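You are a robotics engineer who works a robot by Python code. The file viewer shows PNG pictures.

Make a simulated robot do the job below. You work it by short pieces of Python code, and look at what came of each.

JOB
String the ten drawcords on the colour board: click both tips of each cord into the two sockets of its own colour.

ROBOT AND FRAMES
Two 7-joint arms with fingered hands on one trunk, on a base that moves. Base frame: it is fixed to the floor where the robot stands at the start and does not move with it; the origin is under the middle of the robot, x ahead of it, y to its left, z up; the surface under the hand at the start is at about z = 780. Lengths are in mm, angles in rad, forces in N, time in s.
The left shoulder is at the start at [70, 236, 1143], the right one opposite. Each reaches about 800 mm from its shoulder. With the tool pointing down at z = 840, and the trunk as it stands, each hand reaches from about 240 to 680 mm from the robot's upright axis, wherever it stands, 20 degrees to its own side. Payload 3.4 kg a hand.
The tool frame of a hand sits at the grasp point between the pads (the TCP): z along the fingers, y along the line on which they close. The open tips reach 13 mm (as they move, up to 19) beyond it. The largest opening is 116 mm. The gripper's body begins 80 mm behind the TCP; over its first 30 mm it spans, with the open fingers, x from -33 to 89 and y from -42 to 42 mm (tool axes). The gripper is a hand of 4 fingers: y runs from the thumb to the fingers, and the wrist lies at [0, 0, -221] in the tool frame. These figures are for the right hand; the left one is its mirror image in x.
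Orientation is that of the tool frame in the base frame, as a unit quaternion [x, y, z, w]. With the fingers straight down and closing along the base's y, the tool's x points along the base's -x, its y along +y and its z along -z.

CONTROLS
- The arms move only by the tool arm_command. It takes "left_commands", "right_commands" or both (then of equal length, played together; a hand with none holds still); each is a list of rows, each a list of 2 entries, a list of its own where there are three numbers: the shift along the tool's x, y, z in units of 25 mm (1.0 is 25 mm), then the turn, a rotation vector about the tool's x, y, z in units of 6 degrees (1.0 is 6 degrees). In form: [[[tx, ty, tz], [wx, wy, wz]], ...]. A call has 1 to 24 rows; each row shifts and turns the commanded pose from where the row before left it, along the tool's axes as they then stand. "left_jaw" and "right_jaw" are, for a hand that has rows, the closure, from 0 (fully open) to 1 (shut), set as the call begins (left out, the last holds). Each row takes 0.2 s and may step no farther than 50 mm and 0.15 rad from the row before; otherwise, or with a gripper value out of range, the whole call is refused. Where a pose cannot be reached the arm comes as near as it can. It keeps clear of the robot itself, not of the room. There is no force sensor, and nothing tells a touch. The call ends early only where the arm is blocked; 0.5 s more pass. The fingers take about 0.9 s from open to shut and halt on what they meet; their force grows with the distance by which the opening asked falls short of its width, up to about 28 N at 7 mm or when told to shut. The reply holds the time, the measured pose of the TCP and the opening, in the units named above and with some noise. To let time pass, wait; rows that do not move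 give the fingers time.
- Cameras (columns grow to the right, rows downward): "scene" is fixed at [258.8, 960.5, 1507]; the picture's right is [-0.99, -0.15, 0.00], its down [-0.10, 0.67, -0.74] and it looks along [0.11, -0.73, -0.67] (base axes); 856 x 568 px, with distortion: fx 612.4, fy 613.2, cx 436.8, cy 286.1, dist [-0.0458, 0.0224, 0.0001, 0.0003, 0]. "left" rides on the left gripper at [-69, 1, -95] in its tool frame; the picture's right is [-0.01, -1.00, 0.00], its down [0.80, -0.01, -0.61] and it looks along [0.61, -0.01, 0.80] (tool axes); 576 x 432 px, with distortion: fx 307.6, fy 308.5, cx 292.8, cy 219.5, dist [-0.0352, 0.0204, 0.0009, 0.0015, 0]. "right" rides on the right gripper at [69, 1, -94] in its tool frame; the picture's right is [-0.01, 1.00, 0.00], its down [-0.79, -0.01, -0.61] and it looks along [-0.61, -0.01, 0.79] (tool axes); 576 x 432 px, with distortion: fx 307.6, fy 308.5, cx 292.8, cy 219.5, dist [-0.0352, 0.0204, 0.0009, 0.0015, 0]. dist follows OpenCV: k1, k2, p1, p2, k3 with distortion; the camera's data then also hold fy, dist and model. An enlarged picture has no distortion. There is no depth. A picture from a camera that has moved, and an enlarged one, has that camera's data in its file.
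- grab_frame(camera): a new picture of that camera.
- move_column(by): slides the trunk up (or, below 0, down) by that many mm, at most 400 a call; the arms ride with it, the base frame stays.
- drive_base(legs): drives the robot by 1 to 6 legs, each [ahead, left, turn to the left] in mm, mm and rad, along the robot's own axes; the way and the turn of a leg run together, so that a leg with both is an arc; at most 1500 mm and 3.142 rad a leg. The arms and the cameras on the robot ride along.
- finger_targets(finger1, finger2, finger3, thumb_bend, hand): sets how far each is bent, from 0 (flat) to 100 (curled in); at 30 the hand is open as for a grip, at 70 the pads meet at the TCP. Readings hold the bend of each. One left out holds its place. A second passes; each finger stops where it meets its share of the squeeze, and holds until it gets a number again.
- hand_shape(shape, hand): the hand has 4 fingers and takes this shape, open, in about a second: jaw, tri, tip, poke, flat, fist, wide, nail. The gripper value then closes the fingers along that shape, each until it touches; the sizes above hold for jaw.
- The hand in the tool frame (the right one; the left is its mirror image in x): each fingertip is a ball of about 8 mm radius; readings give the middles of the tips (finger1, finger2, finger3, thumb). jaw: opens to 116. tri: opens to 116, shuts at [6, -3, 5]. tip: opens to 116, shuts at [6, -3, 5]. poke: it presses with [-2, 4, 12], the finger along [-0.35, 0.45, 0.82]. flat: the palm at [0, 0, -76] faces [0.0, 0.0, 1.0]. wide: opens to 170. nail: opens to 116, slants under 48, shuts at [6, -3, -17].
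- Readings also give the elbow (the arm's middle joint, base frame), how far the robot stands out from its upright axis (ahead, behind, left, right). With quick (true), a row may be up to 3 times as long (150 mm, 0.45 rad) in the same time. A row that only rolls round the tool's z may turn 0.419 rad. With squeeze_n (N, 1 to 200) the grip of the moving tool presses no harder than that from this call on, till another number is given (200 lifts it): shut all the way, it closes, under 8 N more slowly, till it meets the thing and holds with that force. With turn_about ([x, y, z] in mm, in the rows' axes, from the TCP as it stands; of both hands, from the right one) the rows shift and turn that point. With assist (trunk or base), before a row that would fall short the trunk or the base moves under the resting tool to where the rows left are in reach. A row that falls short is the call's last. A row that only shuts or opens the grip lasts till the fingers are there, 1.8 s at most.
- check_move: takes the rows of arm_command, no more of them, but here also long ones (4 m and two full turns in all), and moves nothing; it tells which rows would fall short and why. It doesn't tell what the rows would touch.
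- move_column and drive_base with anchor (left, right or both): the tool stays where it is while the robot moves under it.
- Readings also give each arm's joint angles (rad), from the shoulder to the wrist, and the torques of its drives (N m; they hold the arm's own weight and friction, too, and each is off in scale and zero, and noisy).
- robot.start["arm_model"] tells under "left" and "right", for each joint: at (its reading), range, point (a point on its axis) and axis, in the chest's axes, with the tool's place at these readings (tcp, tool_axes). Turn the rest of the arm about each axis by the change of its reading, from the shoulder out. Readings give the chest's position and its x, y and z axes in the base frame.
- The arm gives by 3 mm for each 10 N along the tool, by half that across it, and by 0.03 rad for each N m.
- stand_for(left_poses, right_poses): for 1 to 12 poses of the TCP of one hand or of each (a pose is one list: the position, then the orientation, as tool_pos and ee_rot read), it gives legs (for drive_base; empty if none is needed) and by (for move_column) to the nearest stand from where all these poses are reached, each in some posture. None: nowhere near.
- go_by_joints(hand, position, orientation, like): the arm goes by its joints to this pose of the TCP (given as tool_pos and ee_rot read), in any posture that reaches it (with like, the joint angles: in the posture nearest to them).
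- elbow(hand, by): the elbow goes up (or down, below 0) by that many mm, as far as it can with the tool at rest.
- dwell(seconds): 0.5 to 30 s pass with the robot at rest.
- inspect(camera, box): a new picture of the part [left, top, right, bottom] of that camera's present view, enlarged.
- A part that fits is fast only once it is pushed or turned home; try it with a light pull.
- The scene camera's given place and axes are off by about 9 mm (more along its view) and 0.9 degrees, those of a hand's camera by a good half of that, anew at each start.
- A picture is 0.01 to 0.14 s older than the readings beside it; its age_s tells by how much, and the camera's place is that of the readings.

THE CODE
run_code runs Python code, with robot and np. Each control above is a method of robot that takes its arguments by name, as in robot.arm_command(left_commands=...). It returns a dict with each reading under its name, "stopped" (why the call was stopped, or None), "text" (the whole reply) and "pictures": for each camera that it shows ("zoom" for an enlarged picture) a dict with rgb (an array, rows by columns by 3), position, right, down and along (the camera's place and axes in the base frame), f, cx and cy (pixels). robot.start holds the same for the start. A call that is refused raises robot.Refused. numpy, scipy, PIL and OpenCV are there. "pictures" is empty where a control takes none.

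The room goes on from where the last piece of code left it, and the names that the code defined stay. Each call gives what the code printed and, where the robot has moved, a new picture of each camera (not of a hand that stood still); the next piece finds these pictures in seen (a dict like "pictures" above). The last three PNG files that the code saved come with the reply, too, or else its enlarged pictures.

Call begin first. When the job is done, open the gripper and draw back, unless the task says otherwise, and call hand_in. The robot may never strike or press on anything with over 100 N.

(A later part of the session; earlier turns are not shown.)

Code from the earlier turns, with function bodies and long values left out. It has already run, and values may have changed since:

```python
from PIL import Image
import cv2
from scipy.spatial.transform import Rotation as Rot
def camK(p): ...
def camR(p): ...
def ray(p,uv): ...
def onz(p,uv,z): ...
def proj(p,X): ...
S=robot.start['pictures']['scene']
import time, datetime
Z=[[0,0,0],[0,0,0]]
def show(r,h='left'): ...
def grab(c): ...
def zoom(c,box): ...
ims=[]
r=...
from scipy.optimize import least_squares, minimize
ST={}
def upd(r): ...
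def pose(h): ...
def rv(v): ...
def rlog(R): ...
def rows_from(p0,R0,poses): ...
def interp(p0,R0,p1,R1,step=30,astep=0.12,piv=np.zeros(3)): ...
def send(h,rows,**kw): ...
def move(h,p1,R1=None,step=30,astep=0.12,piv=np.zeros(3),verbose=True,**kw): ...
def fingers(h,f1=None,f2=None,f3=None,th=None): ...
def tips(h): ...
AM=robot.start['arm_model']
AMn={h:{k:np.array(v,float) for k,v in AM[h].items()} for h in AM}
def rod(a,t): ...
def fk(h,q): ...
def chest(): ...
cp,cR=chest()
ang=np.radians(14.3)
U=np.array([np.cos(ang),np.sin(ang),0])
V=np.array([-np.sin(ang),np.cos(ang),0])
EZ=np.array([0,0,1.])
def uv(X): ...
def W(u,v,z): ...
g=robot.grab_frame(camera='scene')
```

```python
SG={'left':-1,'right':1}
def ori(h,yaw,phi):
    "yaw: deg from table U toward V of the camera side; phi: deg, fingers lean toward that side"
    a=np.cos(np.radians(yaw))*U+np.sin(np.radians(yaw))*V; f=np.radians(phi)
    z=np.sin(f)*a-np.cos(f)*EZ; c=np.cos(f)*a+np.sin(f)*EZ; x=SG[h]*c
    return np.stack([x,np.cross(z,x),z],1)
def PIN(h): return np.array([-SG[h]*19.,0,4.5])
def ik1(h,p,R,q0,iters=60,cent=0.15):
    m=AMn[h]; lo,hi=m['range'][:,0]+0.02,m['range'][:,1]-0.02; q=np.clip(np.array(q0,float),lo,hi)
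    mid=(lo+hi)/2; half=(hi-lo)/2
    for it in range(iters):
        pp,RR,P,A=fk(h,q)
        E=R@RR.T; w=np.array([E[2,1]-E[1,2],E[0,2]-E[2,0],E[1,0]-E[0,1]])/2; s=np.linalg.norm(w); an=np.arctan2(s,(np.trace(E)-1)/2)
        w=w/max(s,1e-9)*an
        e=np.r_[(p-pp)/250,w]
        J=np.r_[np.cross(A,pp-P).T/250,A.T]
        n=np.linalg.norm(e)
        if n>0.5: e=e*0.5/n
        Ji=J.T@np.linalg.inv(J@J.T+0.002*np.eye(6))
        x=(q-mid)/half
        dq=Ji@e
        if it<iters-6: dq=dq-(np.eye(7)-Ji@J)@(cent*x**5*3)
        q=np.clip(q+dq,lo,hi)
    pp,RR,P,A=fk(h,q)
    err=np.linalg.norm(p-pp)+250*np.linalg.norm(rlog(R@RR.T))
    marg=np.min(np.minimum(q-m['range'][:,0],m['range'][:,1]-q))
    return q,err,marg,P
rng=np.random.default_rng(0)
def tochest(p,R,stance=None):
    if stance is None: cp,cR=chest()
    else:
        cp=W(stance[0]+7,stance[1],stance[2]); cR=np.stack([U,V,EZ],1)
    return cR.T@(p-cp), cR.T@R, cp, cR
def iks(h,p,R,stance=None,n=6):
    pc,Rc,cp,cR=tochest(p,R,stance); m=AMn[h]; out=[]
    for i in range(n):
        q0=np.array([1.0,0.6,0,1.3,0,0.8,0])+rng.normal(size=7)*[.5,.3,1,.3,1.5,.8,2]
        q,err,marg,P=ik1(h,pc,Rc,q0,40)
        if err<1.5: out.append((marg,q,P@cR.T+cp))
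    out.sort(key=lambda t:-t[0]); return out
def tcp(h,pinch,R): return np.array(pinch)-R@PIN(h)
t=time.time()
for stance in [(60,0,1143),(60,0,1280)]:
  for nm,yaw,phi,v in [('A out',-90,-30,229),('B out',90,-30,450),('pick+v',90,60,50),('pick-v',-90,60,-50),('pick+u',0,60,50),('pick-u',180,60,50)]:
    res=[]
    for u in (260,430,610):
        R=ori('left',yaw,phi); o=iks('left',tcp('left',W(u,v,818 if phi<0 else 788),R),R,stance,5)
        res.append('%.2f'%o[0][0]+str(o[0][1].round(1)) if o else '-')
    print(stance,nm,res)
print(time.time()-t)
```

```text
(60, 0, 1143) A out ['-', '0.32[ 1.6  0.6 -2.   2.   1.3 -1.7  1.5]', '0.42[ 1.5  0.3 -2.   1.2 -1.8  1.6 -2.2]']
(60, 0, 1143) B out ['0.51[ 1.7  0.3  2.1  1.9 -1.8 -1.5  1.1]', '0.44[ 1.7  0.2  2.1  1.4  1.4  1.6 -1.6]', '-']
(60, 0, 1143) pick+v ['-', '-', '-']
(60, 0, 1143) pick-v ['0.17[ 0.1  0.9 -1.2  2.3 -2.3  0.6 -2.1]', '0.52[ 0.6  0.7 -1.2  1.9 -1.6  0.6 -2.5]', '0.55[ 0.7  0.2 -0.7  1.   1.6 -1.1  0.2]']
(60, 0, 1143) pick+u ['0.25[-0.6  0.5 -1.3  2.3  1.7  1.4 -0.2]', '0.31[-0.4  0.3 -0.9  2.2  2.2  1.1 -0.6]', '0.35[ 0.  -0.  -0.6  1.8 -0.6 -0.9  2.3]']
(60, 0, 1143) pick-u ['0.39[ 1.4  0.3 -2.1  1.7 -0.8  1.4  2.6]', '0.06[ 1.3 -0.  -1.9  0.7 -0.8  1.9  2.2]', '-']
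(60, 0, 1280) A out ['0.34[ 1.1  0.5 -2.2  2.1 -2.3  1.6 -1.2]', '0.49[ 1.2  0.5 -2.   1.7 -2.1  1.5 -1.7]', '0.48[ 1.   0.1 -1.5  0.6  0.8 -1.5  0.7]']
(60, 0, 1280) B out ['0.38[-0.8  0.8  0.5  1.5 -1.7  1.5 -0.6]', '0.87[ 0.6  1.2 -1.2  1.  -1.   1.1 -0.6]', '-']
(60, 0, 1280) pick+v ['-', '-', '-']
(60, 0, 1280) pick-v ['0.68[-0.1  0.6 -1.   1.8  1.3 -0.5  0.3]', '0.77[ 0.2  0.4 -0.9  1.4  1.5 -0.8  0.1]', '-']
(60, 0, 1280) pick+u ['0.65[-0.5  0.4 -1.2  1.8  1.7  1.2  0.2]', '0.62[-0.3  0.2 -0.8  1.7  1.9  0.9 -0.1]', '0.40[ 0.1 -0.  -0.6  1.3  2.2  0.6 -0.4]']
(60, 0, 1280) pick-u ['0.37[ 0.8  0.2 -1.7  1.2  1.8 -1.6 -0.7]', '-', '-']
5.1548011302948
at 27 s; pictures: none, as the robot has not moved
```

```python
upd(robot.move_column(by=100))
r=upd(robot.drive_base(legs=[[0,0,0.2506],[55,0,0]]))
print(r['text'])
fingers('left',0,0,0,0); fingers('right',0,0,0,0)
```

```text
clock: 31.7
left_tool_pos: [495.4, 367.7, 1216.2]
left_ee_rot: [-0.124, 0.992, -0.001, 0.0]
left_gripper_width: 115.2
left_shape: jaw
left_bend: [30.0, 30.0, 30.0, 31.0]
left_fingertips: [[-18.9, 65.3, 5.4], [18.9, 65.2, 4.4], [18.9, -66.4, 4.9], [-18.7, -66.0, 3.8]]
left_joint angles: [1.819, 0.703, -1.314, 1.368, -1.457, 2.012, -0.855]
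left_joint torques: [13.37, -1.05, 4.38, 0.29, 0.05, -0.27, -0.03]
left_elbow: [235.5, 463.5, 1306.4]
right_tool_pos: [621.6, 24.7, 1167.2]
right_ee_rot: [-0.124, 0.992, 0.001, 0.0]
right_gripper_width: 115.9
right_shape: jaw
right_bend: [30.0, 30.0, 30.0, 30.0]
right_fingertips: [[19.1, 66.4, 4.7], [-18.6, 66.1, 5.0], [-19.0, -66.5, 5.4], [18.9, -66.5, 5.2]]
right_joint angles: [1.632, 0.367, -1.166, 1.173, -1.691, 1.983, 2.365]
right_joint torques: [15.5, -0.39, 5.4, 0.92, -0.1, -0.06, 0.03]
right_elbow: [451.3, -205.2, 1270.3]
trunk travel left (down, up): [-750.0, 190.0]
robot x, y, heading: [52.0, 15.3, 0.25]
stands out: [611.0, 263.0, 464.0, 385.0]
chest position: [56.3, 14.0, 1243.5]
chest axes: [[0.9692, 0.2463, -0.0021], [-0.2463, 0.9692, -0.0003], [0.0019, 0.0008, 1.0]]
at 34 s; pictures: scene, right, left
```

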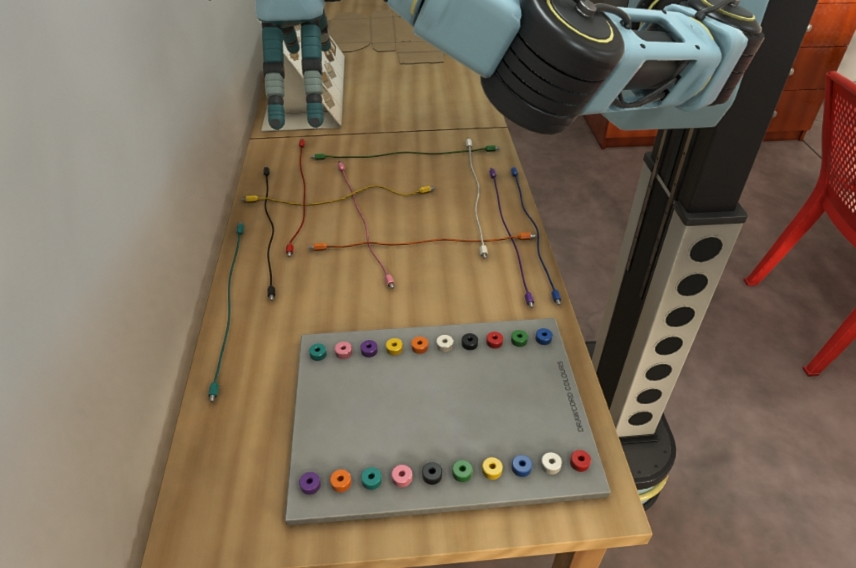

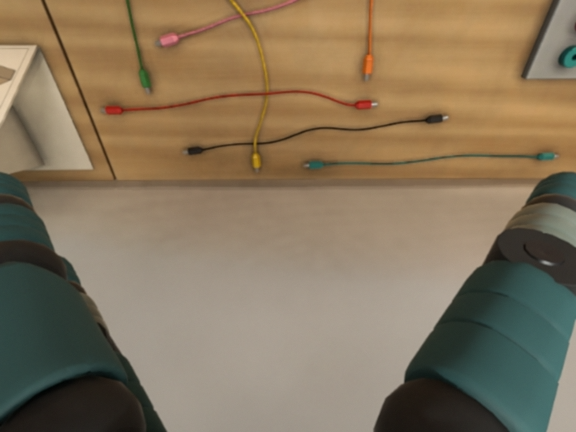

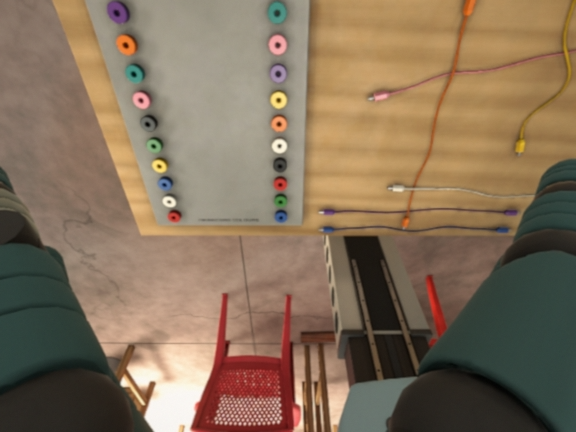

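```python
S0=zoom('scene',[270,300,630,540]); SF0=grab('scene')
def CAMP(h): return np.array([SG[h]*69.,1,-94.5])
def campose(h,cpos,R): return np.array(cpos)-R@CAMP(h)
R=ori('left',0,37)
move('left',campose('left',W(440,340,1100),R),R)
CAL=[]
def shot(h,box=None):
    p=grab(h) if box is None else zoom(h,box)
    p['tool']=pose(h); p['hand']=h
    return p
p=shot('left'); CAL.append(p)
print({k:v for k,v in p.items() if k!='rgb'})
z=shot('left',[330,150,474,258]); print({k:v for k,v in z.items() if k!='rgb'}, z['rgb'].shape)
```

```text
left at [ 363.9  430.3 1010.8] err [19.55 -7.31 27.8 ] deg [-1.17  4.55 -0.19] q [ 1.34  1.78 -1.55  2.52 -2.15  1.02 -0.67]
{'position': array([ 370.9,  431.9, 1125.2]), 'right': array([ 0.25, -0.97,  0.01]), 'down': array([-0.96, -0.25,  0.09]), 'along': array([-0.08, -0.03, -1.  ]), 'f': 307.6, 'cx': 292.8, 'cy': 219.5, 'fy': 308.5, 'dist': array([-0.04,  0.02,  0.  ,  0.  ,  0.  ]), 'model': 'radial', 'age_s': 0.076, 'tool': (array([ 363.9,  430.3, 1010.8]), array([[-0.82, -0.24,  0.52],
       [-0.21,  0.97,  0.13],
       [-0.53, -0.  , -0.85]])), 'hand': 'left'}
{'position': array([ 370.9,  431.9, 1125.2]), 'right': array([ 0.25, -0.97,  0.01]), 'down': array([-0.96, -0.25,  0.09]), 'along': array([-0.08, -0.03, -1.  ]), 'f': 1217.0, 'cx': -147.2, 'cy': 279.7, 'age_s': 0.076, 'tool': (array([ 363.9,  430.3, 1010.8]), array([[-0.82, -0.24,  0.52],
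       [-0.21,  0.97,  0.13],
       [-0.53, -0.  , -0.85]])), 'hand': 'left'} (435, 576, 3)
at 37 s; pictures: scene, left, 053_zoom.png, 057_zoom.png
```

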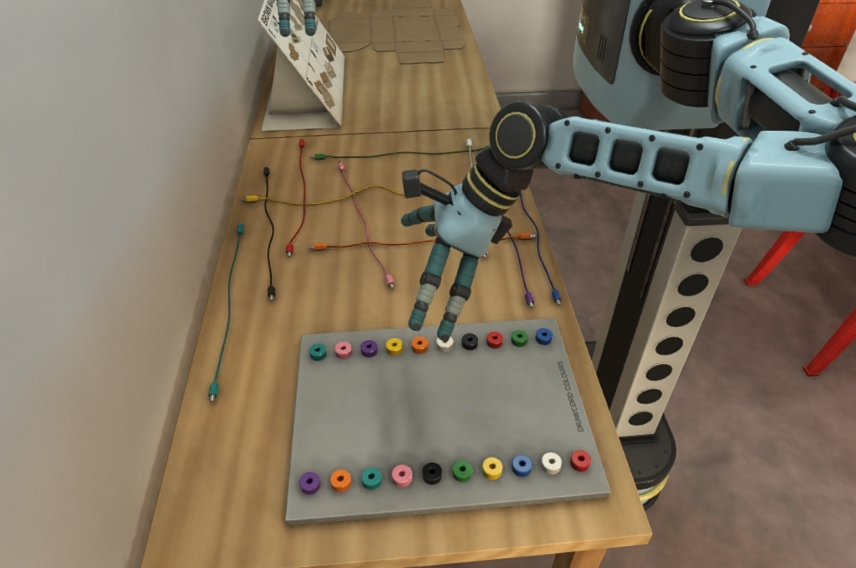

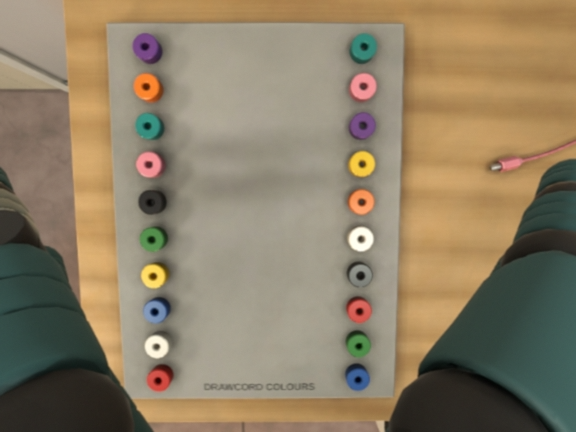

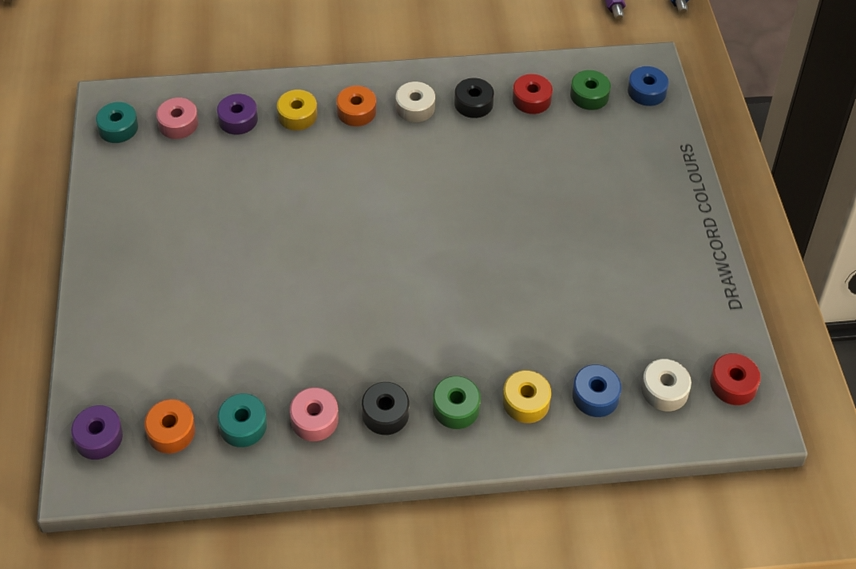

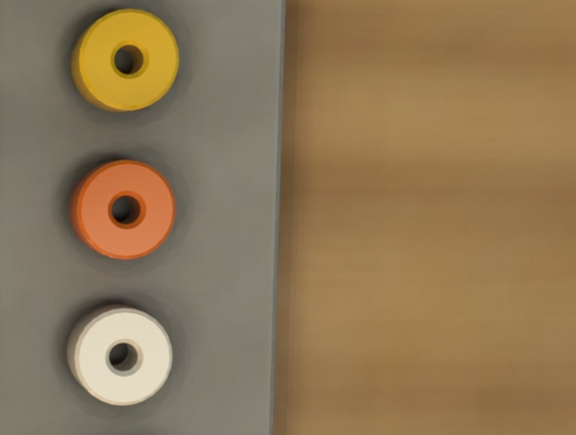

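```python
print(ST['text'][:300])
def projf(p,X):
    X=np.asarray(X,float); c=(X-np.array(p['position']))@camR(p)
    x=c[...,0]/c[...,2]; y=c[...,1]/c[...,2]
    d=p.get('dist',None)
    if d is not None:
        r2=x*x+y*y; k=1+d[0]*r2+d[1]*r2*r2
        x,y=x*k+2*d[2]*x*y+d[3]*(r2+2*x*x), y*k+d[2]*(r2+2*y*y)+2*d[3]*x*y
    return np.stack([p['f']*x+p['cx'],p.get('fy',p['f'])*y+p['cy']],-1)
def rectify(p,C,half=20,res=0.1,e1=None,e2=None,half2=None):
    e1=-V if e1 is None else e1; e2=-U if e2 is None else e2
    half2=half if half2 is None else half2
    g=np.arange(-half,half+res/2,res); g2=np.arange(-half2,half2+res/2,res); a,b=np.meshgrid(g,g2)
    X=np.array(C)+a[...,None]*e1+b[...,None]*e2
    m=projf(p,X).astype(np.float32)
    return cv2.remap(p['rgb'],m[...,0],m[...,1],cv2.INTER_CUBIC,borderMode=cv2.BORDER_CONSTANT)
C=onz(z,(128,209),806); print(uv(C))
pt=rectify(z,C).astype(np.float32)
pol=cv2.warpPolar(pt,(200,360),(200,200),200,cv2.WARP_POLAR_LINEAR)
g=np.linalg.norm(np.diff(pol,axis=1),axis=2).mean(0)
print([(i/10+.05,round(float(g[i]),1)) for i in range(1,198) if g[i]>g[i-1] and g[i]>=g[i+1] and g[i]>1.5])
print(uv(onz(z,[(128,60),(128,209),(123,357)],806)))
z2=zoom('left',[330,175,394,223])
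Image.fromarray(np.hstack([pt.astype(np.uint8),rectify(z2,C),rectify(S0,onz(S0,(357,100),806))])).save('a.png')
```

```text
clock: 36.6
left_tool_pos: [363.9, 430.3, 1010.8]
left_ee_rot: [-0.118, 0.953, 0.034, 0.276]
left_gripper_width: 169.8
left_shape: fingers
left_bend: [0.0, 0.0, 0.0, 0.0]
left_fingertips: [[-18.9, 92.8, -11.2], [18.1, 91.9, -10.7], [18.6, -92.9, -12.1], [-18.8, -91.9, -11.3]]
left_joint angles: [1.3
[456.74 252.91 806.  ]
[(0.25, 1.8), (0.55, 2.0), (0.75, 2.1), (1.05, 1.8), (1.25, 1.9), (1.85, 2.0), (2.3499999999999996, 1.8), (3.3499999999999996, 10.3), (3.9499999999999997, 8.7), (4.1499999999999995, 8.2), (4.35, 7.8), (4.75, 8.1), (5.1499999999999995, 9.5), (5.35, 9.6), (11.850000000000001, 8.4), (12.25, 8.5), (12.450000000000001, 8.0), (12.950000000000001, 6.4), (13.15, 6.9), (13.350000000000001, 6.8), (14.05, 2.4), (14.25, 2.2), (14.55, 2.1), (14.75, 2.1), (15.05, 2.2), (15.25, 2.1), (15.950000000000001, 1.7), (16.650000000000002, 1.5), (17.05, 1.6), (17.35, 1.6)]
[[495.36 253.84 806.  ]
 [456.74 252.91 806.  ]
 [417.55 253.28 806.  ]]
at 37 s; pictures: a.png
```

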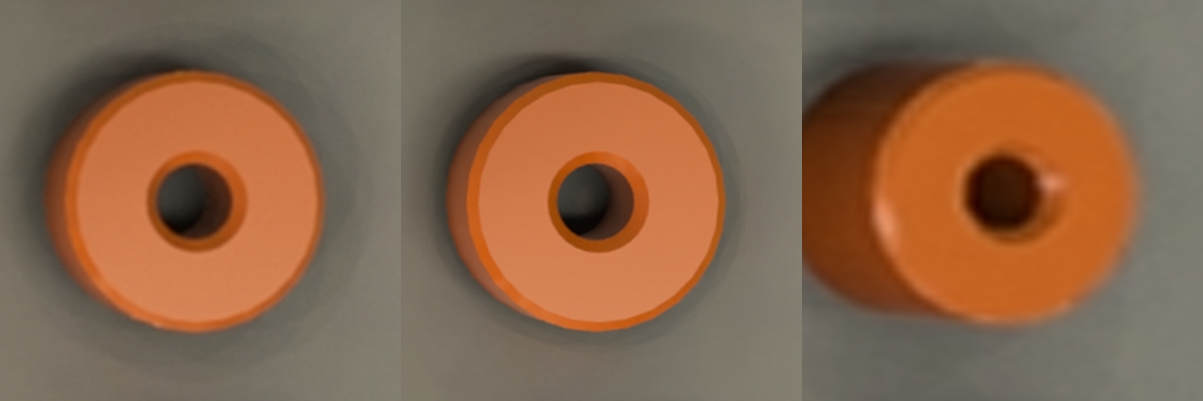

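```python
from scipy.ndimage import map_coordinates, gaussian_filter
COR={'left':np.zeros(6),'right':np.zeros(6),'scene':np.zeros(6)}
def cor(p,name,x=None):
    x=COR[name] if x is None else x
    R=camR(p); q=dict(p); q['position']=np.array(p['position'])+R@x[:3]; R2=R@rv(x[3:])
    q['right'],q['down'],q['along']=R2[:,0],R2[:,1],R2[:,2]; q['raw']={k:v for k,v in p.items() if k!='rgb'}
    return q
def blur(p,s): return cv2.GaussianBlur(p['rgb'].astype(np.float32),(0,0),s)
def samp(img,uvs):
    sh=uvs.shape[:-1]; m=uvs.reshape(-1,2).astype(np.float32); n=len(m); w=4096; pad=(-n)%w
    m=np.vstack([m,np.zeros((pad,2),np.float32)]).reshape(-1,w,2)
    return cv2.remap(img,m[...,0],m[...,1],cv2.INTER_LINEAR,borderMode=cv2.BORDER_REPLICATE).reshape(-1,3)[:n].reshape(*sh,3)
def sockscore(p,img,Cs,d):
    t=np.linspace(0,2*np.pi,48,endpoint=False); e=np.stack([np.cos(t),np.sin(t),0*t],1); sc=0
    for r,dz,w in [(5.0,0,1),(3.8,-1.2,0.7),(12,0,1),(13,-1,0.7)]:
        a=samp(img,projf(p,Cs[:,None]+e*(r-d)+dz*EZ)); b=samp(img,projf(p,Cs[:,None]+e*(r+d)+dz*EZ))
        sc=sc+w*np.sqrt(np.linalg.norm(a-b,axis=-1)+1).mean(1)
    return sc
def findsock(p,C,rad=10):
    ppm=p['f']/np.linalg.norm(C-p['position'])
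    for rad,st,d in [(rad,0.5,0.6),(0.8,0.08,0.3)]:
        g=np.arange(-rad,rad+st/2,st); a,b=np.meshgrid(g,g); Cs=C+np.stack([a.ravel(),b.ravel(),0*a.ravel()],1)
        sc=sockscore(p,blur(p,max(0.5,ppm*d*0.5)),Cs,d); C=Cs[np.argmax(sc)]
    return C,sc.max()
COLA=['teal','pink','purple','yellow','orange','white','black','red','green','blue']
COLB=['purple','orange','teal','pink','black','green','yellow','blue','white','red']
BD=np.array([612.,253.,806.,0.,39.,221.])  # u,v,z of A0, yaw, pitch, row gap
def sock(row,i,bd=None):
    bd=BD if bd is None else bd
    c,s=np.cos(bd[3]),np.sin(bd[3]); a=-i*bd[4]; b=bd[5]*(row=='B')
    return W(bd[0]+c*a-s*b,bd[1]+s*a+c*b,bd[2])
CAM0={'scene':{k:v for k,v in SF0.items() if k!='rgb'}}
def zoomat(name,full,X,half_mm,minhalf=None):
    "enlarged corrected picture about world point X; full is a corrected present full frame"
    Wd,Hd=(856,568) if name=='scene' else (576,432)
    c=projf(full,X); hw=half_mm*full['f']/np.linalg.norm(X-full['position'])
    hw=min(max(hw,Hd/12 if minhalf is None else minhalf),Hd/2-1); ww=hw*Wd/Hd
    cx=np.clip(c[0],ww,Wd-ww); cy=np.clip(c[1],hw,Hd-hw)
    return cor(zoom(name,[cx-ww,cy-hw,cx+ww,cy+hw]),name)
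OBS=[]; THUMBS=[]
def infree(name,c):
    if name=='scene': return True
    return (30<c[0]<546 and 30<c[1]<150) or (140<c[0]<420 and 30<c[1]<400)
def collect(name,which=None,rad=10,nmax=8):
    full=cor(grab(name),name)
    cand=[(r,i) for r in 'AB' for i in range(10) if (sock(r,i)-full['position'])@full['along']>50 and infree(name,projf(full,sock(r,i)))] if which is None else which
    if len(cand)>nmax: cand=[cand[int(round(k))] for k in np.linspace(0,len(cand)-1,nmax)]
    for r,i in cand:
        z=zoomat(name,full,sock(r,i),26); C,sc=findsock(z,sock(r,i),rad)
        OBS.append(dict(name=name,cam=z['raw'],uv=projf(z,C),row=r,i=i,sc=sc,view=len(VIEWS)))
        th=rectify(z,C,16,0.3).copy(); cv2.circle(th,(53,53),17,(0,255,0),1); THUMBS.append(th)
    VIEWS.append(name)
def sheet(ims,n,fn='a.png'):
    ims=list(ims); h=max(i.shape[0] for i in ims); w=max(i.shape[1] for i in ims)
    ims=[np.pad(i,((0,h-i.shape[0]),(0,w-i.shape[1]),(0,0))) for i in ims]
    while len(ims)%n: ims.append(np.zeros_like(ims[0]))
    Image.fromarray(np.vstack([np.hstack(ims[k:k+n]) for k in range(0,len(ims),n)])).save(fn)
VIEWS=[]
collect('left')
for cpos,yaw,phi in [(W(540,400,1020),-30,30),(W(500,330,1000),-70,25),(W(480,380,1050),-90,50)]:
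    R=ori('left',yaw,phi); move('left',campose('left',cpos,R),R); collect('left')
sheet(THUMBS,10)
```

```text
left at [413.2 523.6 902.8] err [ 1.04  0.19 -0.86] deg [-0.03 -0.06  0.23] q [ 1.18  1.54 -1.63  1.8  -1.49  0.63 -1.94]
left at [388.  461.9 886. ] err [-1.44  0.52  0.81] deg [-0.07 -0.2  -0.13] q [ 1.23  1.43 -1.68  1.74 -1.27  0.89 -2.69]
left at [380.4 459.2 917.2] err [  3.18  -0.17 -19.2 ] deg [8.72 4.19 7.81] q [ 0.04  0.91  0.07  1.55 -1.53  1.59 -3.01]
at 43 s; pictures: scene, left, a.png
```

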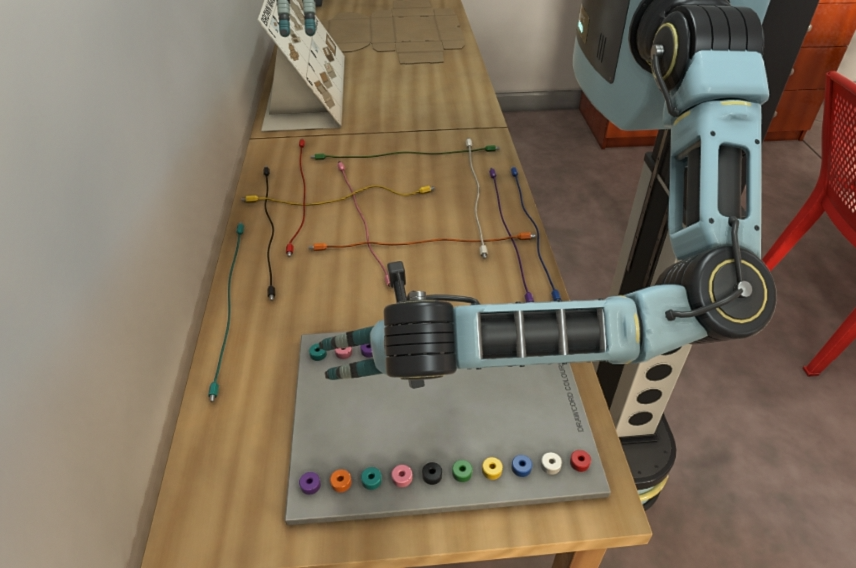

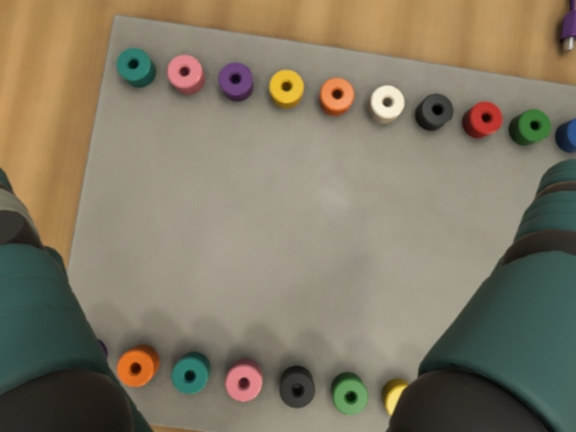

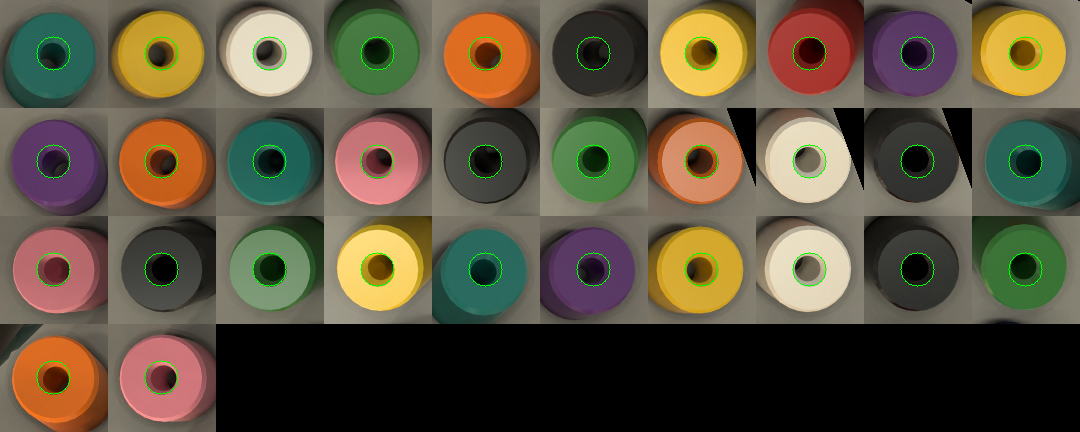

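```python
print([l for l in ST['text'].split('\n') if ':' not in l[:25] or 'allow' in l])
def check(h,p1,R1=None,piv=np.zeros(3)):
    p0,R0=pose(h); R1=R0 if R1 is None else R1
    rows=rows_from(p0,R0,interp(p0,R0,np.array(p1),R1,120,0.4,piv))
    return robot.check_move(**{h+'_commands':rows})
R=ori('left',-110,50); print(check('left',campose('left',W(480,380,1050),R),R))
R=ori('left',0,0); print(check('left',campose('left',W(600,380,1050),R),R))
```

```text
['left hand out of reach, approached as far as the arm can: row 4 (row 4: joint 7 at its end (1 is at the shoulder); short by 9.0 mm and 0.105 rad)', "left joints allow a turn about the tool's z of: [0.0, -5.934]", 'trunk travel left (down, up): [-750.0, 190.0]']
{'stopped': None, 'text': 'left hand would fall short: row 1, 2 (row 1: joint 7 at its end (1 is at the shoulder); short by 11.0 mm and 0.244 rad; another posture of the arm reaches the last pose; with assist the robot looks for a place from which the rows are in reach)\nleft fingertips at the last pose, as now bent (base frame): [[461.0, 447.0, 958.0], [462.0, 471.0, 929.0], [278.0, 490.0, 929.0], [277.0, 464.0, 958.0]]', 'left hand would fall short': 'row 1, 2 (row 1: joint 7 at its end (1 is at the shoulder); short by 11.0 mm and 0.244 rad; another posture of the arm reaches the last pose; with assist the robot looks for a place from which the rows are in reach)', 'left fingertips at the last pose, as now bent (base frame)': [[461.0, 447.0, 958.0], [462.0, 471.0, 929.0], [278.0, 490.0, 929.0], [277.0, 464.0, 958.0]], 'pictures': {}}
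{'stopped': None, 'text': 'every row is in reach\nleft fingertips at the last pose, as now bent (base frame): [[417.0, 593.0, 968.0], [381.0, 583.0, 967.0], [426.0, 404.0, 967.0], [463.0, 414.0, 966.0]]', 'every row is in reach': '', 'left fingertips at the last pose, as now bent (base frame)': [[417.0, 593.0, 968.0], [381.0, 583.0, 967.0], [426.0, 404.0, 967.0], [463.0, 414.0, 966.0]], 'pictures': {}}
at 43 s; pictures: scene
```

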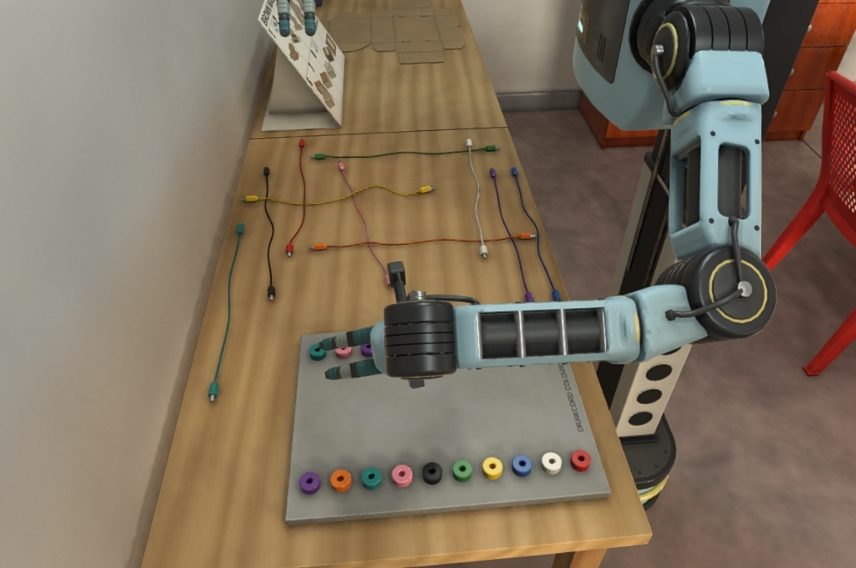

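```python
def cur(h,near=None):
    p,R=pose(h); c=SG[h]*R[:,0]; z=R[:,2]; a=np.cross(np.cross(c,z),EZ); a=a/np.linalg.norm(a)
    phi=np.degrees(np.arctan2(z@a+c@EZ,c@a-z@EZ))
    if abs(phi)>100: a=-a; phi=np.degrees(np.arctan2(z@a+c@EZ,c@a-z@EZ))
    yaw=np.degrees(np.arctan2(a@V,a@U))
    if near is not None: yaw+=360*np.round((near-yaw)/360)
    return p+R@PIN(h),yaw,phi
YAW={'left':-90.,'right':-180.}
def plan(h,wps,step=30,adeg=7):
    P,y,f=cur(h,YAW[h]); out=[]
    for P1,y1,f1 in wps:
        P1=np.array(P1,float); n=max(1,int(np.ceil(max(np.linalg.norm(P1-P)/step,np.hypot(y1-y,f1-f)/adeg))))
        for i in range(1,n+1):
            t=i/n; R=ori(h,y+(y1-y)*t,f+(f1-f)*t); out.append((tcp(h,P+(P1-P)*t,R),R))
        P,y,f=P1,y1,f1
    return out
def chk(h,wps):
    for k in (1,1.5,2,3,4,6):
        ps=plan(h,wps,40*k,10*k)
        if len(ps)<=24: break
    t=robot.check_move(**{h+'_commands':rows_from(*pose(h),ps)})['text'].split('\n')[0]
    return t.startswith('every row'),t
class Halt(Exception): pass
def go(h,wps,step=30,adeg=7,test=True,v=True,**kw):
    if test:
        ok,t=chk(h,wps)
        if not ok: raise Halt(t)
    ps=plan(h,wps,step,adeg); p0,R0=pose(h)
    d=np.linalg.norm(rlog(R0.T@ps[0][1]))
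    if d>0.14: ps=interp(p0,R0,*ps[0],30,0.12)+ps[1:]
    rows=rows_from(p0,R0,ps)
    for i in range(0,len(rows),24):
        rr=rows[i:i+24] if i==0 else rows_from(*pose(h),ps[i:i+24])
        r=upd(robot.arm_command(**{h+'_commands':rr},**kw))
        YAW[h]=cur(h,YAW[h]+(wps[-1][1]-YAW[h])*min(1,(i+24)/len(rows)))[1]
        if r['stopped'] or 'out of reach' in r['text']:
            raise Halt(str(r['stopped'])+' | '+' '.join(l for l in r['text'].split('\n') if 'reach' in l or 'block' in l))
    P,y,f=cur(h,wps[-1][1]); YAW[h]=y
    if v: print(h,'pinch',uv(P),'err',uv(P-np.array(wps[-1][0])),'yaw %.1f phi %.1f'%(y,f),'q',np.array(ST[h+'_joint angles']),'elb',uv(np.array(ST[h+'_elbow'])).round())
    return r
print(cur('left'))
THUMBS=[]
for wp in [(W(520,400,930),20,10),(W(480,460,900),90,-10),(W(450,474,860),90,-30),(W(480,300,880),150,-15),(W(500,253,860),180,-30)]:
    try:
        go('left',[wp]); collect('left',nmax=6)
    except Halt as e: print(e)
sheet(THUMBS,10)
```

```text
(array([375.71, 469.76, 901.46]), np.float64(-82.07064607698733), np.float64(40.4131439915769))
left pinch [521.   399.22 929.49] err [ 1.   -0.78 -0.51] yaw 19.9 phi 9.9 q [ 0.32  0.87 -0.15  1.76 -2.31  1.74 -1.  ] elb [ 208.  441. 1079.]
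left pinch [479.07 460.68 899.44] err [-0.93  0.68 -0.56] yaw 90.3 phi -10.2 q [ 0.15  0.95  0.07  1.48 -2.03  1.73 -0.09] elb [ 178.  458. 1091.]
left pinch [451.47 474.56 861.02] err [1.47 0.56 1.02] yaw 89.8 phi -30.0 q [ 0.2   0.9   0.1   1.06 -1.83  1.74 -0.43] elb [ 188.  452. 1083.]
left pinch [478.99 299.82 879.41] err [-1.01 -0.18 -0.59] yaw 150.1 phi -14.8 q [-0.14  0.58  0.08  2.11 -2.44  1.66  1.3 ] elb [ 123.  388. 1011.]
left pinch [500.32 252.11 859.47] err [ 0.32 -0.89 -0.53] yaw 179.9 phi -29.9 q [-0.24  0.65 -0.24  2.21 -2.86  1.29  2.13] elb [ 100.  394. 1023.]
at 55 s; pictures: scene, left, a.png
```

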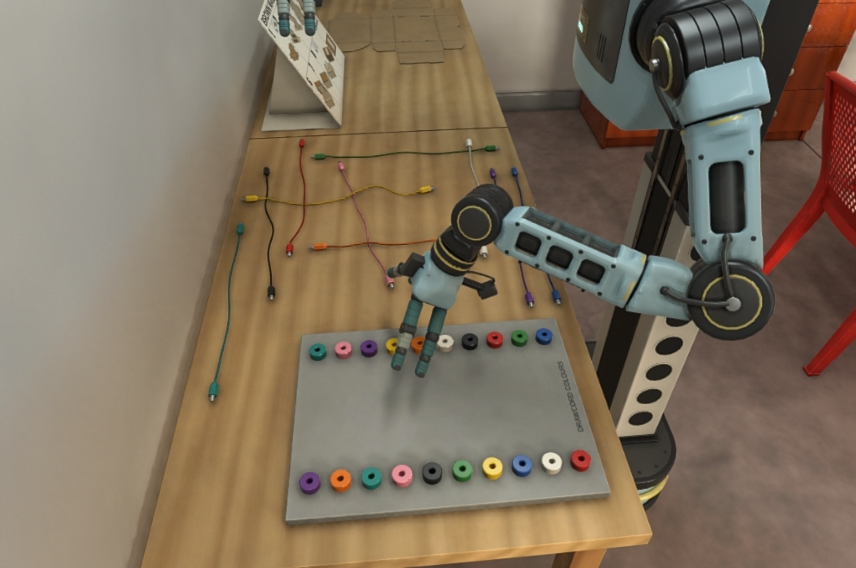

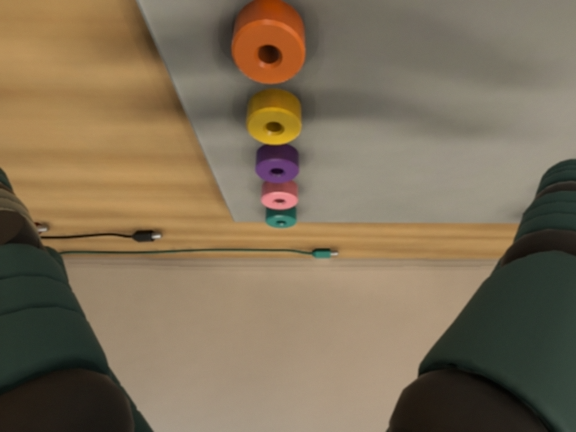

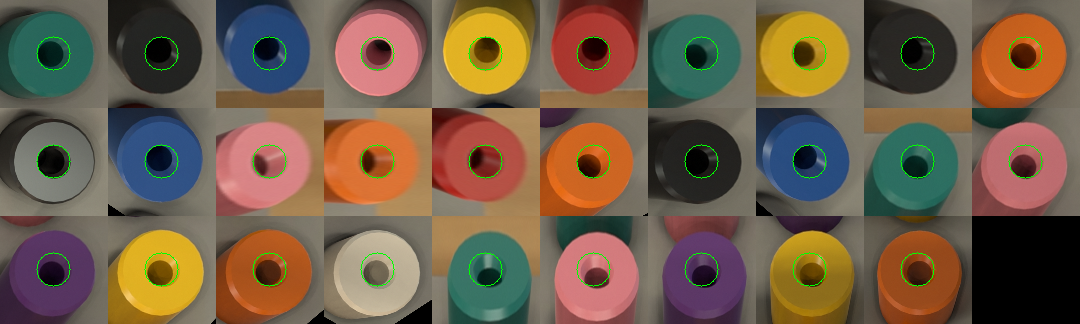

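```python
go('left',[(W(500,300,980),150,-10),(W(520,420,1020),90,0)])
upd(robot.drive_base(legs=[[0,170,0]])); print(ST['robot x, y, heading'], uv(np.array(ST['chest position'])))
def quat(R): return [float(x) for x in Rot.from_matrix(R).as_quat()]
def sols(h,P,yaw,phi,n=14):
    R=ori(h,yaw,phi); o=iks(h,tcp(h,P,R),R,None,n)
    for m,q,PP in o: print('  %.2f'%m,q,uv(PP[3]).round())
sols('left',W(520,480,1000),360,20); print(); sols('right',W(480,0,1000),90,30)
```

```text
left pinch [ 518.96  421.59 1018.46] err [-1.04  1.59 -1.54] yaw 90.2 phi 0.1 q [ 0.71  1.15 -0.46  1.61 -1.89  1.86  0.24] elb [ 225.  479. 1170.]
[10.5, 178.5, 0.246] [  58.61  172.05 1244.4 ]
  0.44 [-0.63  2.1   0.39  2.07  1.52 -0.86  2.45] [ 234.  638. 1348.]
  0.44 [ 1.03  1.29 -1.06  2.07 -1.94  1.37 -0.81] [ 217.  664. 1205.]
  0.44 [ 1.27  1.32 -1.33  2.07 -1.9   1.31 -0.79] [ 218.  665. 1223.]
  0.44 [ 1.36  1.32 -1.43  2.07 -1.89  1.29 -0.78] [ 219.  666. 1229.]
  0.44 [ 1.38  1.32 -1.45  2.07 -1.89  1.29 -0.78] [ 219.  666. 1230.]
  0.44 [ 1.52  1.32 -1.6   2.07 -1.87  1.26 -0.77] [ 220.  666. 1239.]

  0.51 [ 0.98  1.1  -1.03  2.01 -1.43  1.3  -2.35] [ 253. -298. 1177.]
  0.51 [ 0.96  1.1  -1.    2.01 -1.44  1.32 -2.35] [ 253. -297. 1174.]
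  0.51 [ 0.93  1.09 -0.96  2.01  1.69 -1.33  0.79] [ 252. -296. 1169.]
  0.25 [-0.91  2.17  0.65  2.01  2.28 -0.79  0.53] [ 272. -280. 1331.]
at 61 s; pictures: scene, right, left
```

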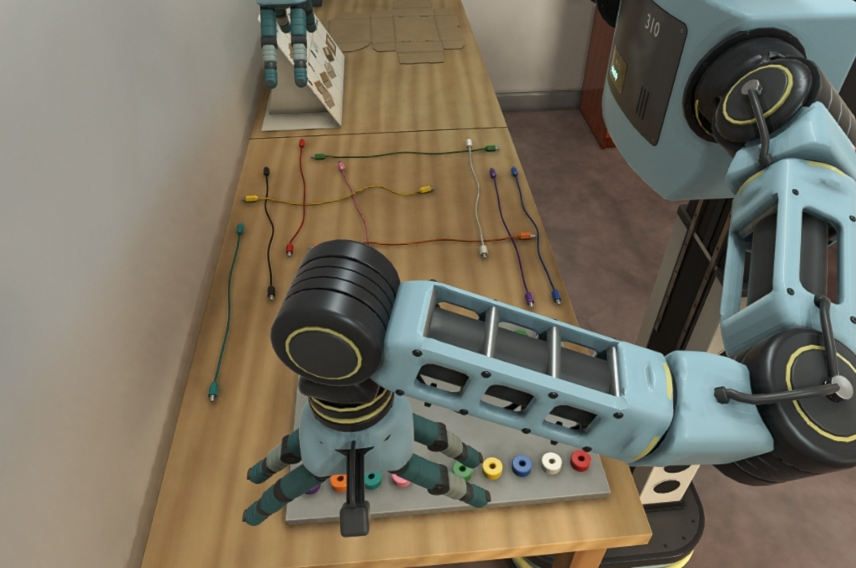

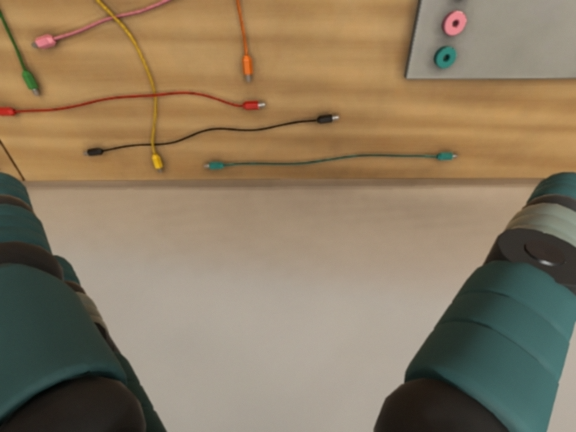

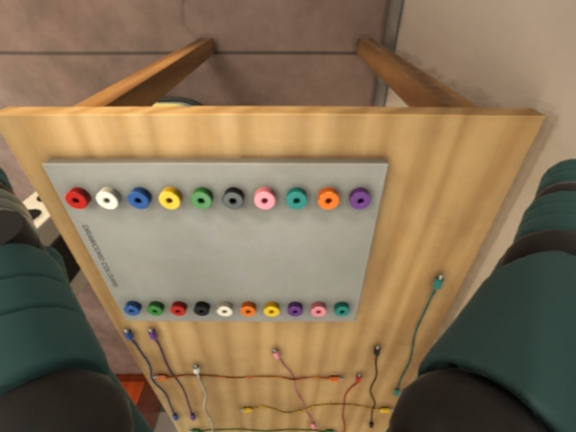

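```python
THUMBS=[]
collect('left')
go('left',[(W(330,760,1020),20,0)])
def gbj(h,P,yaw,phi,like):
    R=ori(h,yaw,phi)
    r=upd(robot.go_by_joints(hand=h,position=[float(x) for x in tcp(h,P,R)],orientation=quat(R),like=[float(x) for x in like]))
    Pn,y,f=cur(h,yaw); YAW[h]=y; print(h,uv(Pn),y,f,ST[h+'_joint angles'])
YAW['right']=-180
go('right',[(W(480,-20,1080),-90,10),(W(480,0,1060),0,10)])
gbj('right',W(480,0,1040),90,30,[0.93,1.09,-0.96,2.01,1.69,-1.33,0.79])
```

```text
left pinch [ 330.46  761.54 1019.7 ] err [ 0.46  1.54 -0.3 ] yaw 20.0 phi 0.0 q [ 0.57  2.08 -0.98  1.72 -1.17  1.19 -1.52] elb [  77.  656. 1350.]
right pinch [ 480.8    -0.66 1060.32] err [ 0.8  -0.66  0.32] yaw -0.5 phi 9.8 q [ 1.67  0.94 -1.56  2.09 -1.63  1.55 -0.41] elb [ 310. -269. 1266.]
right [ 479.17    1.71 1040.73] 90.00441915138887 29.900398796031396 [0.951, 1.077, -0.864, 2.033, 1.726, -1.426, 0.848]
at 73 s; pictures: scene, right, left, 158_zoom.png, 159_zoom.png, 160_zoom.png
```

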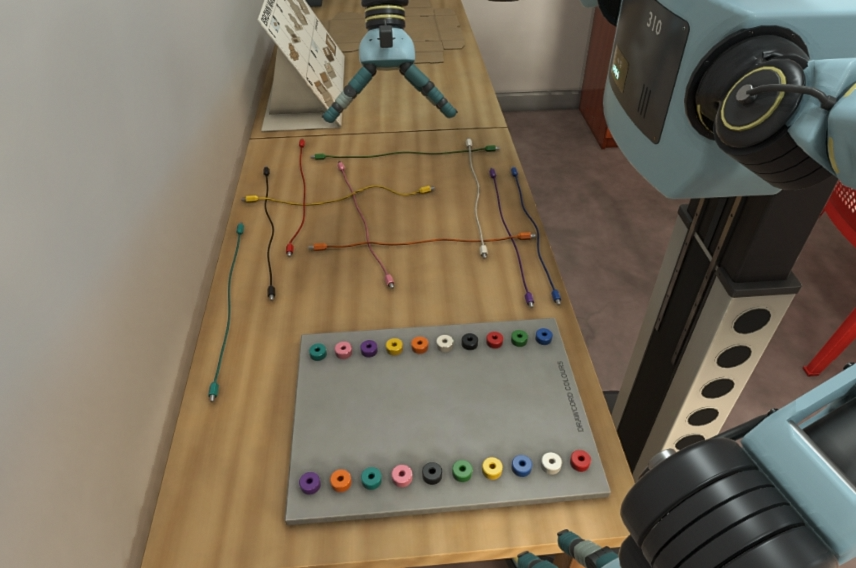

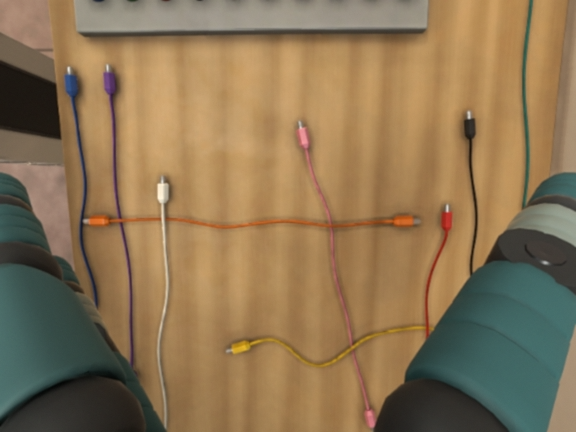

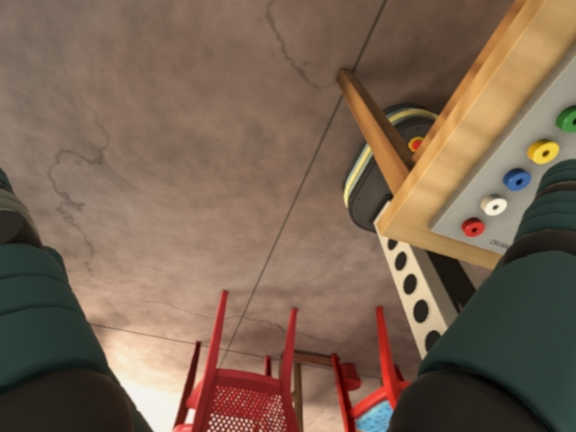

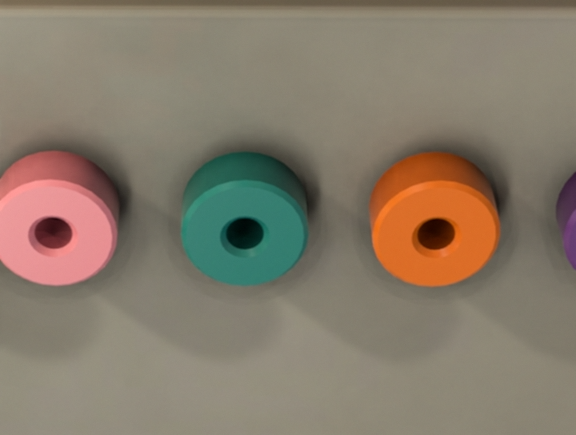

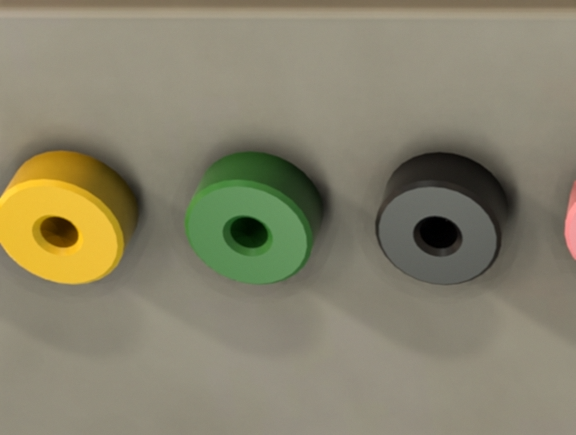

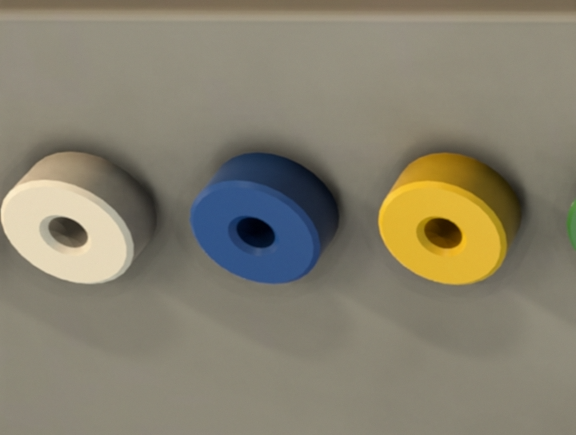

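```python
pts={('A',0):(116,117),('A',9):(649,80),('B',0):(96,427),('B',9):(737,374),('A',4):(357,100),('B',5):(457,397)}
f=lambda x: np.r_[np.concatenate([projf(cor(S0,'scene',x),sock(*k))-np.array(v) for k,v in pts.items()]), x[:3]/9, x[3:]/0.016]
COR['scene']=least_squares(f,np.zeros(6)).x; print(COR['scene'])
collect('scene',nmax=12,rad=5)
for wp in [(W(470,300,960),90,40),(W(400,260,900),110,20),(W(500,253,870),180,-25),(W(430,300,940),170,5),(W(540,200,900),70,55)]:
    try:
        go('right',[wp]); collect('right',nmax=7)
    except Halt as e: print(e)
sheet(THUMBS,12)
def BA(obs,verbose=True):
    global BD
    def res(x):
        bd=x[:6]; C={'left':x[6:12],'right':x[12:18],'scene':x[18:24]}; out=[]
        for o in obs:
            c=cor(o['cam'],o['name'],C[o['name']]); X=sock(o['row'],o['i'],bd)
            out.append((projf(c,X)-o['uv'])*((X-c['position'])@c['along'])/c['f'])
        return np.r_[np.concatenate(out),x[6:9]/10,x[9:12]/0.02,x[12:15]/10,x[15:18]/.02,x[18:21]/18,x[21:24]/.03]
    x0=np.r_[BD,COR['left'],COR['right'],COR['scene']]
    s=least_squares(res,x0,loss='soft_l1',f_scale=0.5,x_scale=np.r_[1,1,1,.003,.1,1,[1,1,1,.003,.003,.003]*3]); x=s.x
    BD=x[:6]; COR['left'],COR['right'],COR['scene']=x[6:12],x[12:18],x[18:24]
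    e=s.fun[:2*len(obs)].reshape(-1,2)
    print('BD',BD,np.degrees(BD[3]))
    for k in COR: print(k,COR[k][:3],np.degrees(COR[k][3:]))
    for v in sorted(set(o['view'] for o in obs)):
        m=[i for i,o in enumerate(obs) if o['view']==v]; print(v,VIEWS[v],len(m),'mean',e[m].mean(0),'sd',e[m].std(0))
BA(OBS)
```

```text
[  0.85   7.92 -14.72  -0.01  -0.    -0.  ]
right pinch [471.87 298.18 959.67] err [ 1.87 -1.82 -0.33] yaw 89.9 phi 40.3 q [ 0.96  0.27 -1.22  1.7   1.23 -1.11  1.22] elb [ 355. -112. 1096.]
right pinch [399.19 259.45 899.22] err [-0.81 -0.55 -0.78] yaw 110.2 phi 19.8 q [ 1.02  0.22 -1.43  1.74  1.2  -1.36  1.09] elb [ 362.  -94. 1101.]
right pinch [498.9  253.57 871.99] err [-1.1   0.57  1.99] yaw 180.0 phi -25.1 q [ 1.31 -0.01 -1.89  1.59  0.85 -1.34  0.22] elb [ 387.  -38. 1166.]
right pinch [431.42 299.51 939.21] err [ 1.42 -0.49 -0.79] yaw 169.6 phi 5.2 q [ 1.29 -0.11 -1.54  1.4   1.38 -1.57  0.12] elb [ 382.   -8. 1170.]
right pinch [541.31 200.54 900.3 ] err [1.31 0.54 0.3 ] yaw 70.3 phi 54.7 q [ 0.72  0.61 -1.15  1.72  1.26 -0.63  1.13] elb [ 293. -201. 1073.]
BD [610.71 249.24 805.99   0.01  38.97 219.36] 0.3660493669123798
left [5.72 2.73 2.21] [ 0.19  0.08 -0.01]
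right [ 6.31 -3.95 -0.69] [-0.39 -0.11 -0.46]
scene [ 3.91  0.61 -7.79] [-0.79 -0.19 -0.4 ]
0 left 8 mean [-0.61  0.1 ] sd [0.25 0.24]
1 left 8 mean [ 0.36 -1.38] sd [0.27 0.14]
2 left 8 mean [0.27 0.7 ] sd [0.23 0.22]
3 left 8 mean [1.52 0.24] sd [0.35 0.23]
4 left 6 mean [-0.83 -0.65] sd [0.41 0.34]
5 left 6 mean [-0.22  0.57] sd [0.16 0.26]
6 left 6 mean [-2.13 -0.72] sd [0.39 0.28]
7 left 6 mean [ 1.24 -0.26] sd [0.35 0.2 ]
8 left 5 mean [-0.65  0.45] sd [0.12 0.14]
9 left 8 mean [0.31 0.08] sd [0.48 0.16]
10 scene 12 mean [0. 0.] sd [0.07 0.05]
11 right 7 mean [0.92 0.85] sd [0.29 0.32]
12 right 7 mean [0.53 0.04] sd [0.11 0.11]
13 right 5 mean [-2.1  -0.38] sd [0.16 0.57]
14 right 7 mean [-0.61  0.08] sd [0.35 0.33]
15 right 7 mean [-0.19 -0.69] sd [0.43 0.22]
at 86 s; pictures: scene, right, a.png
```

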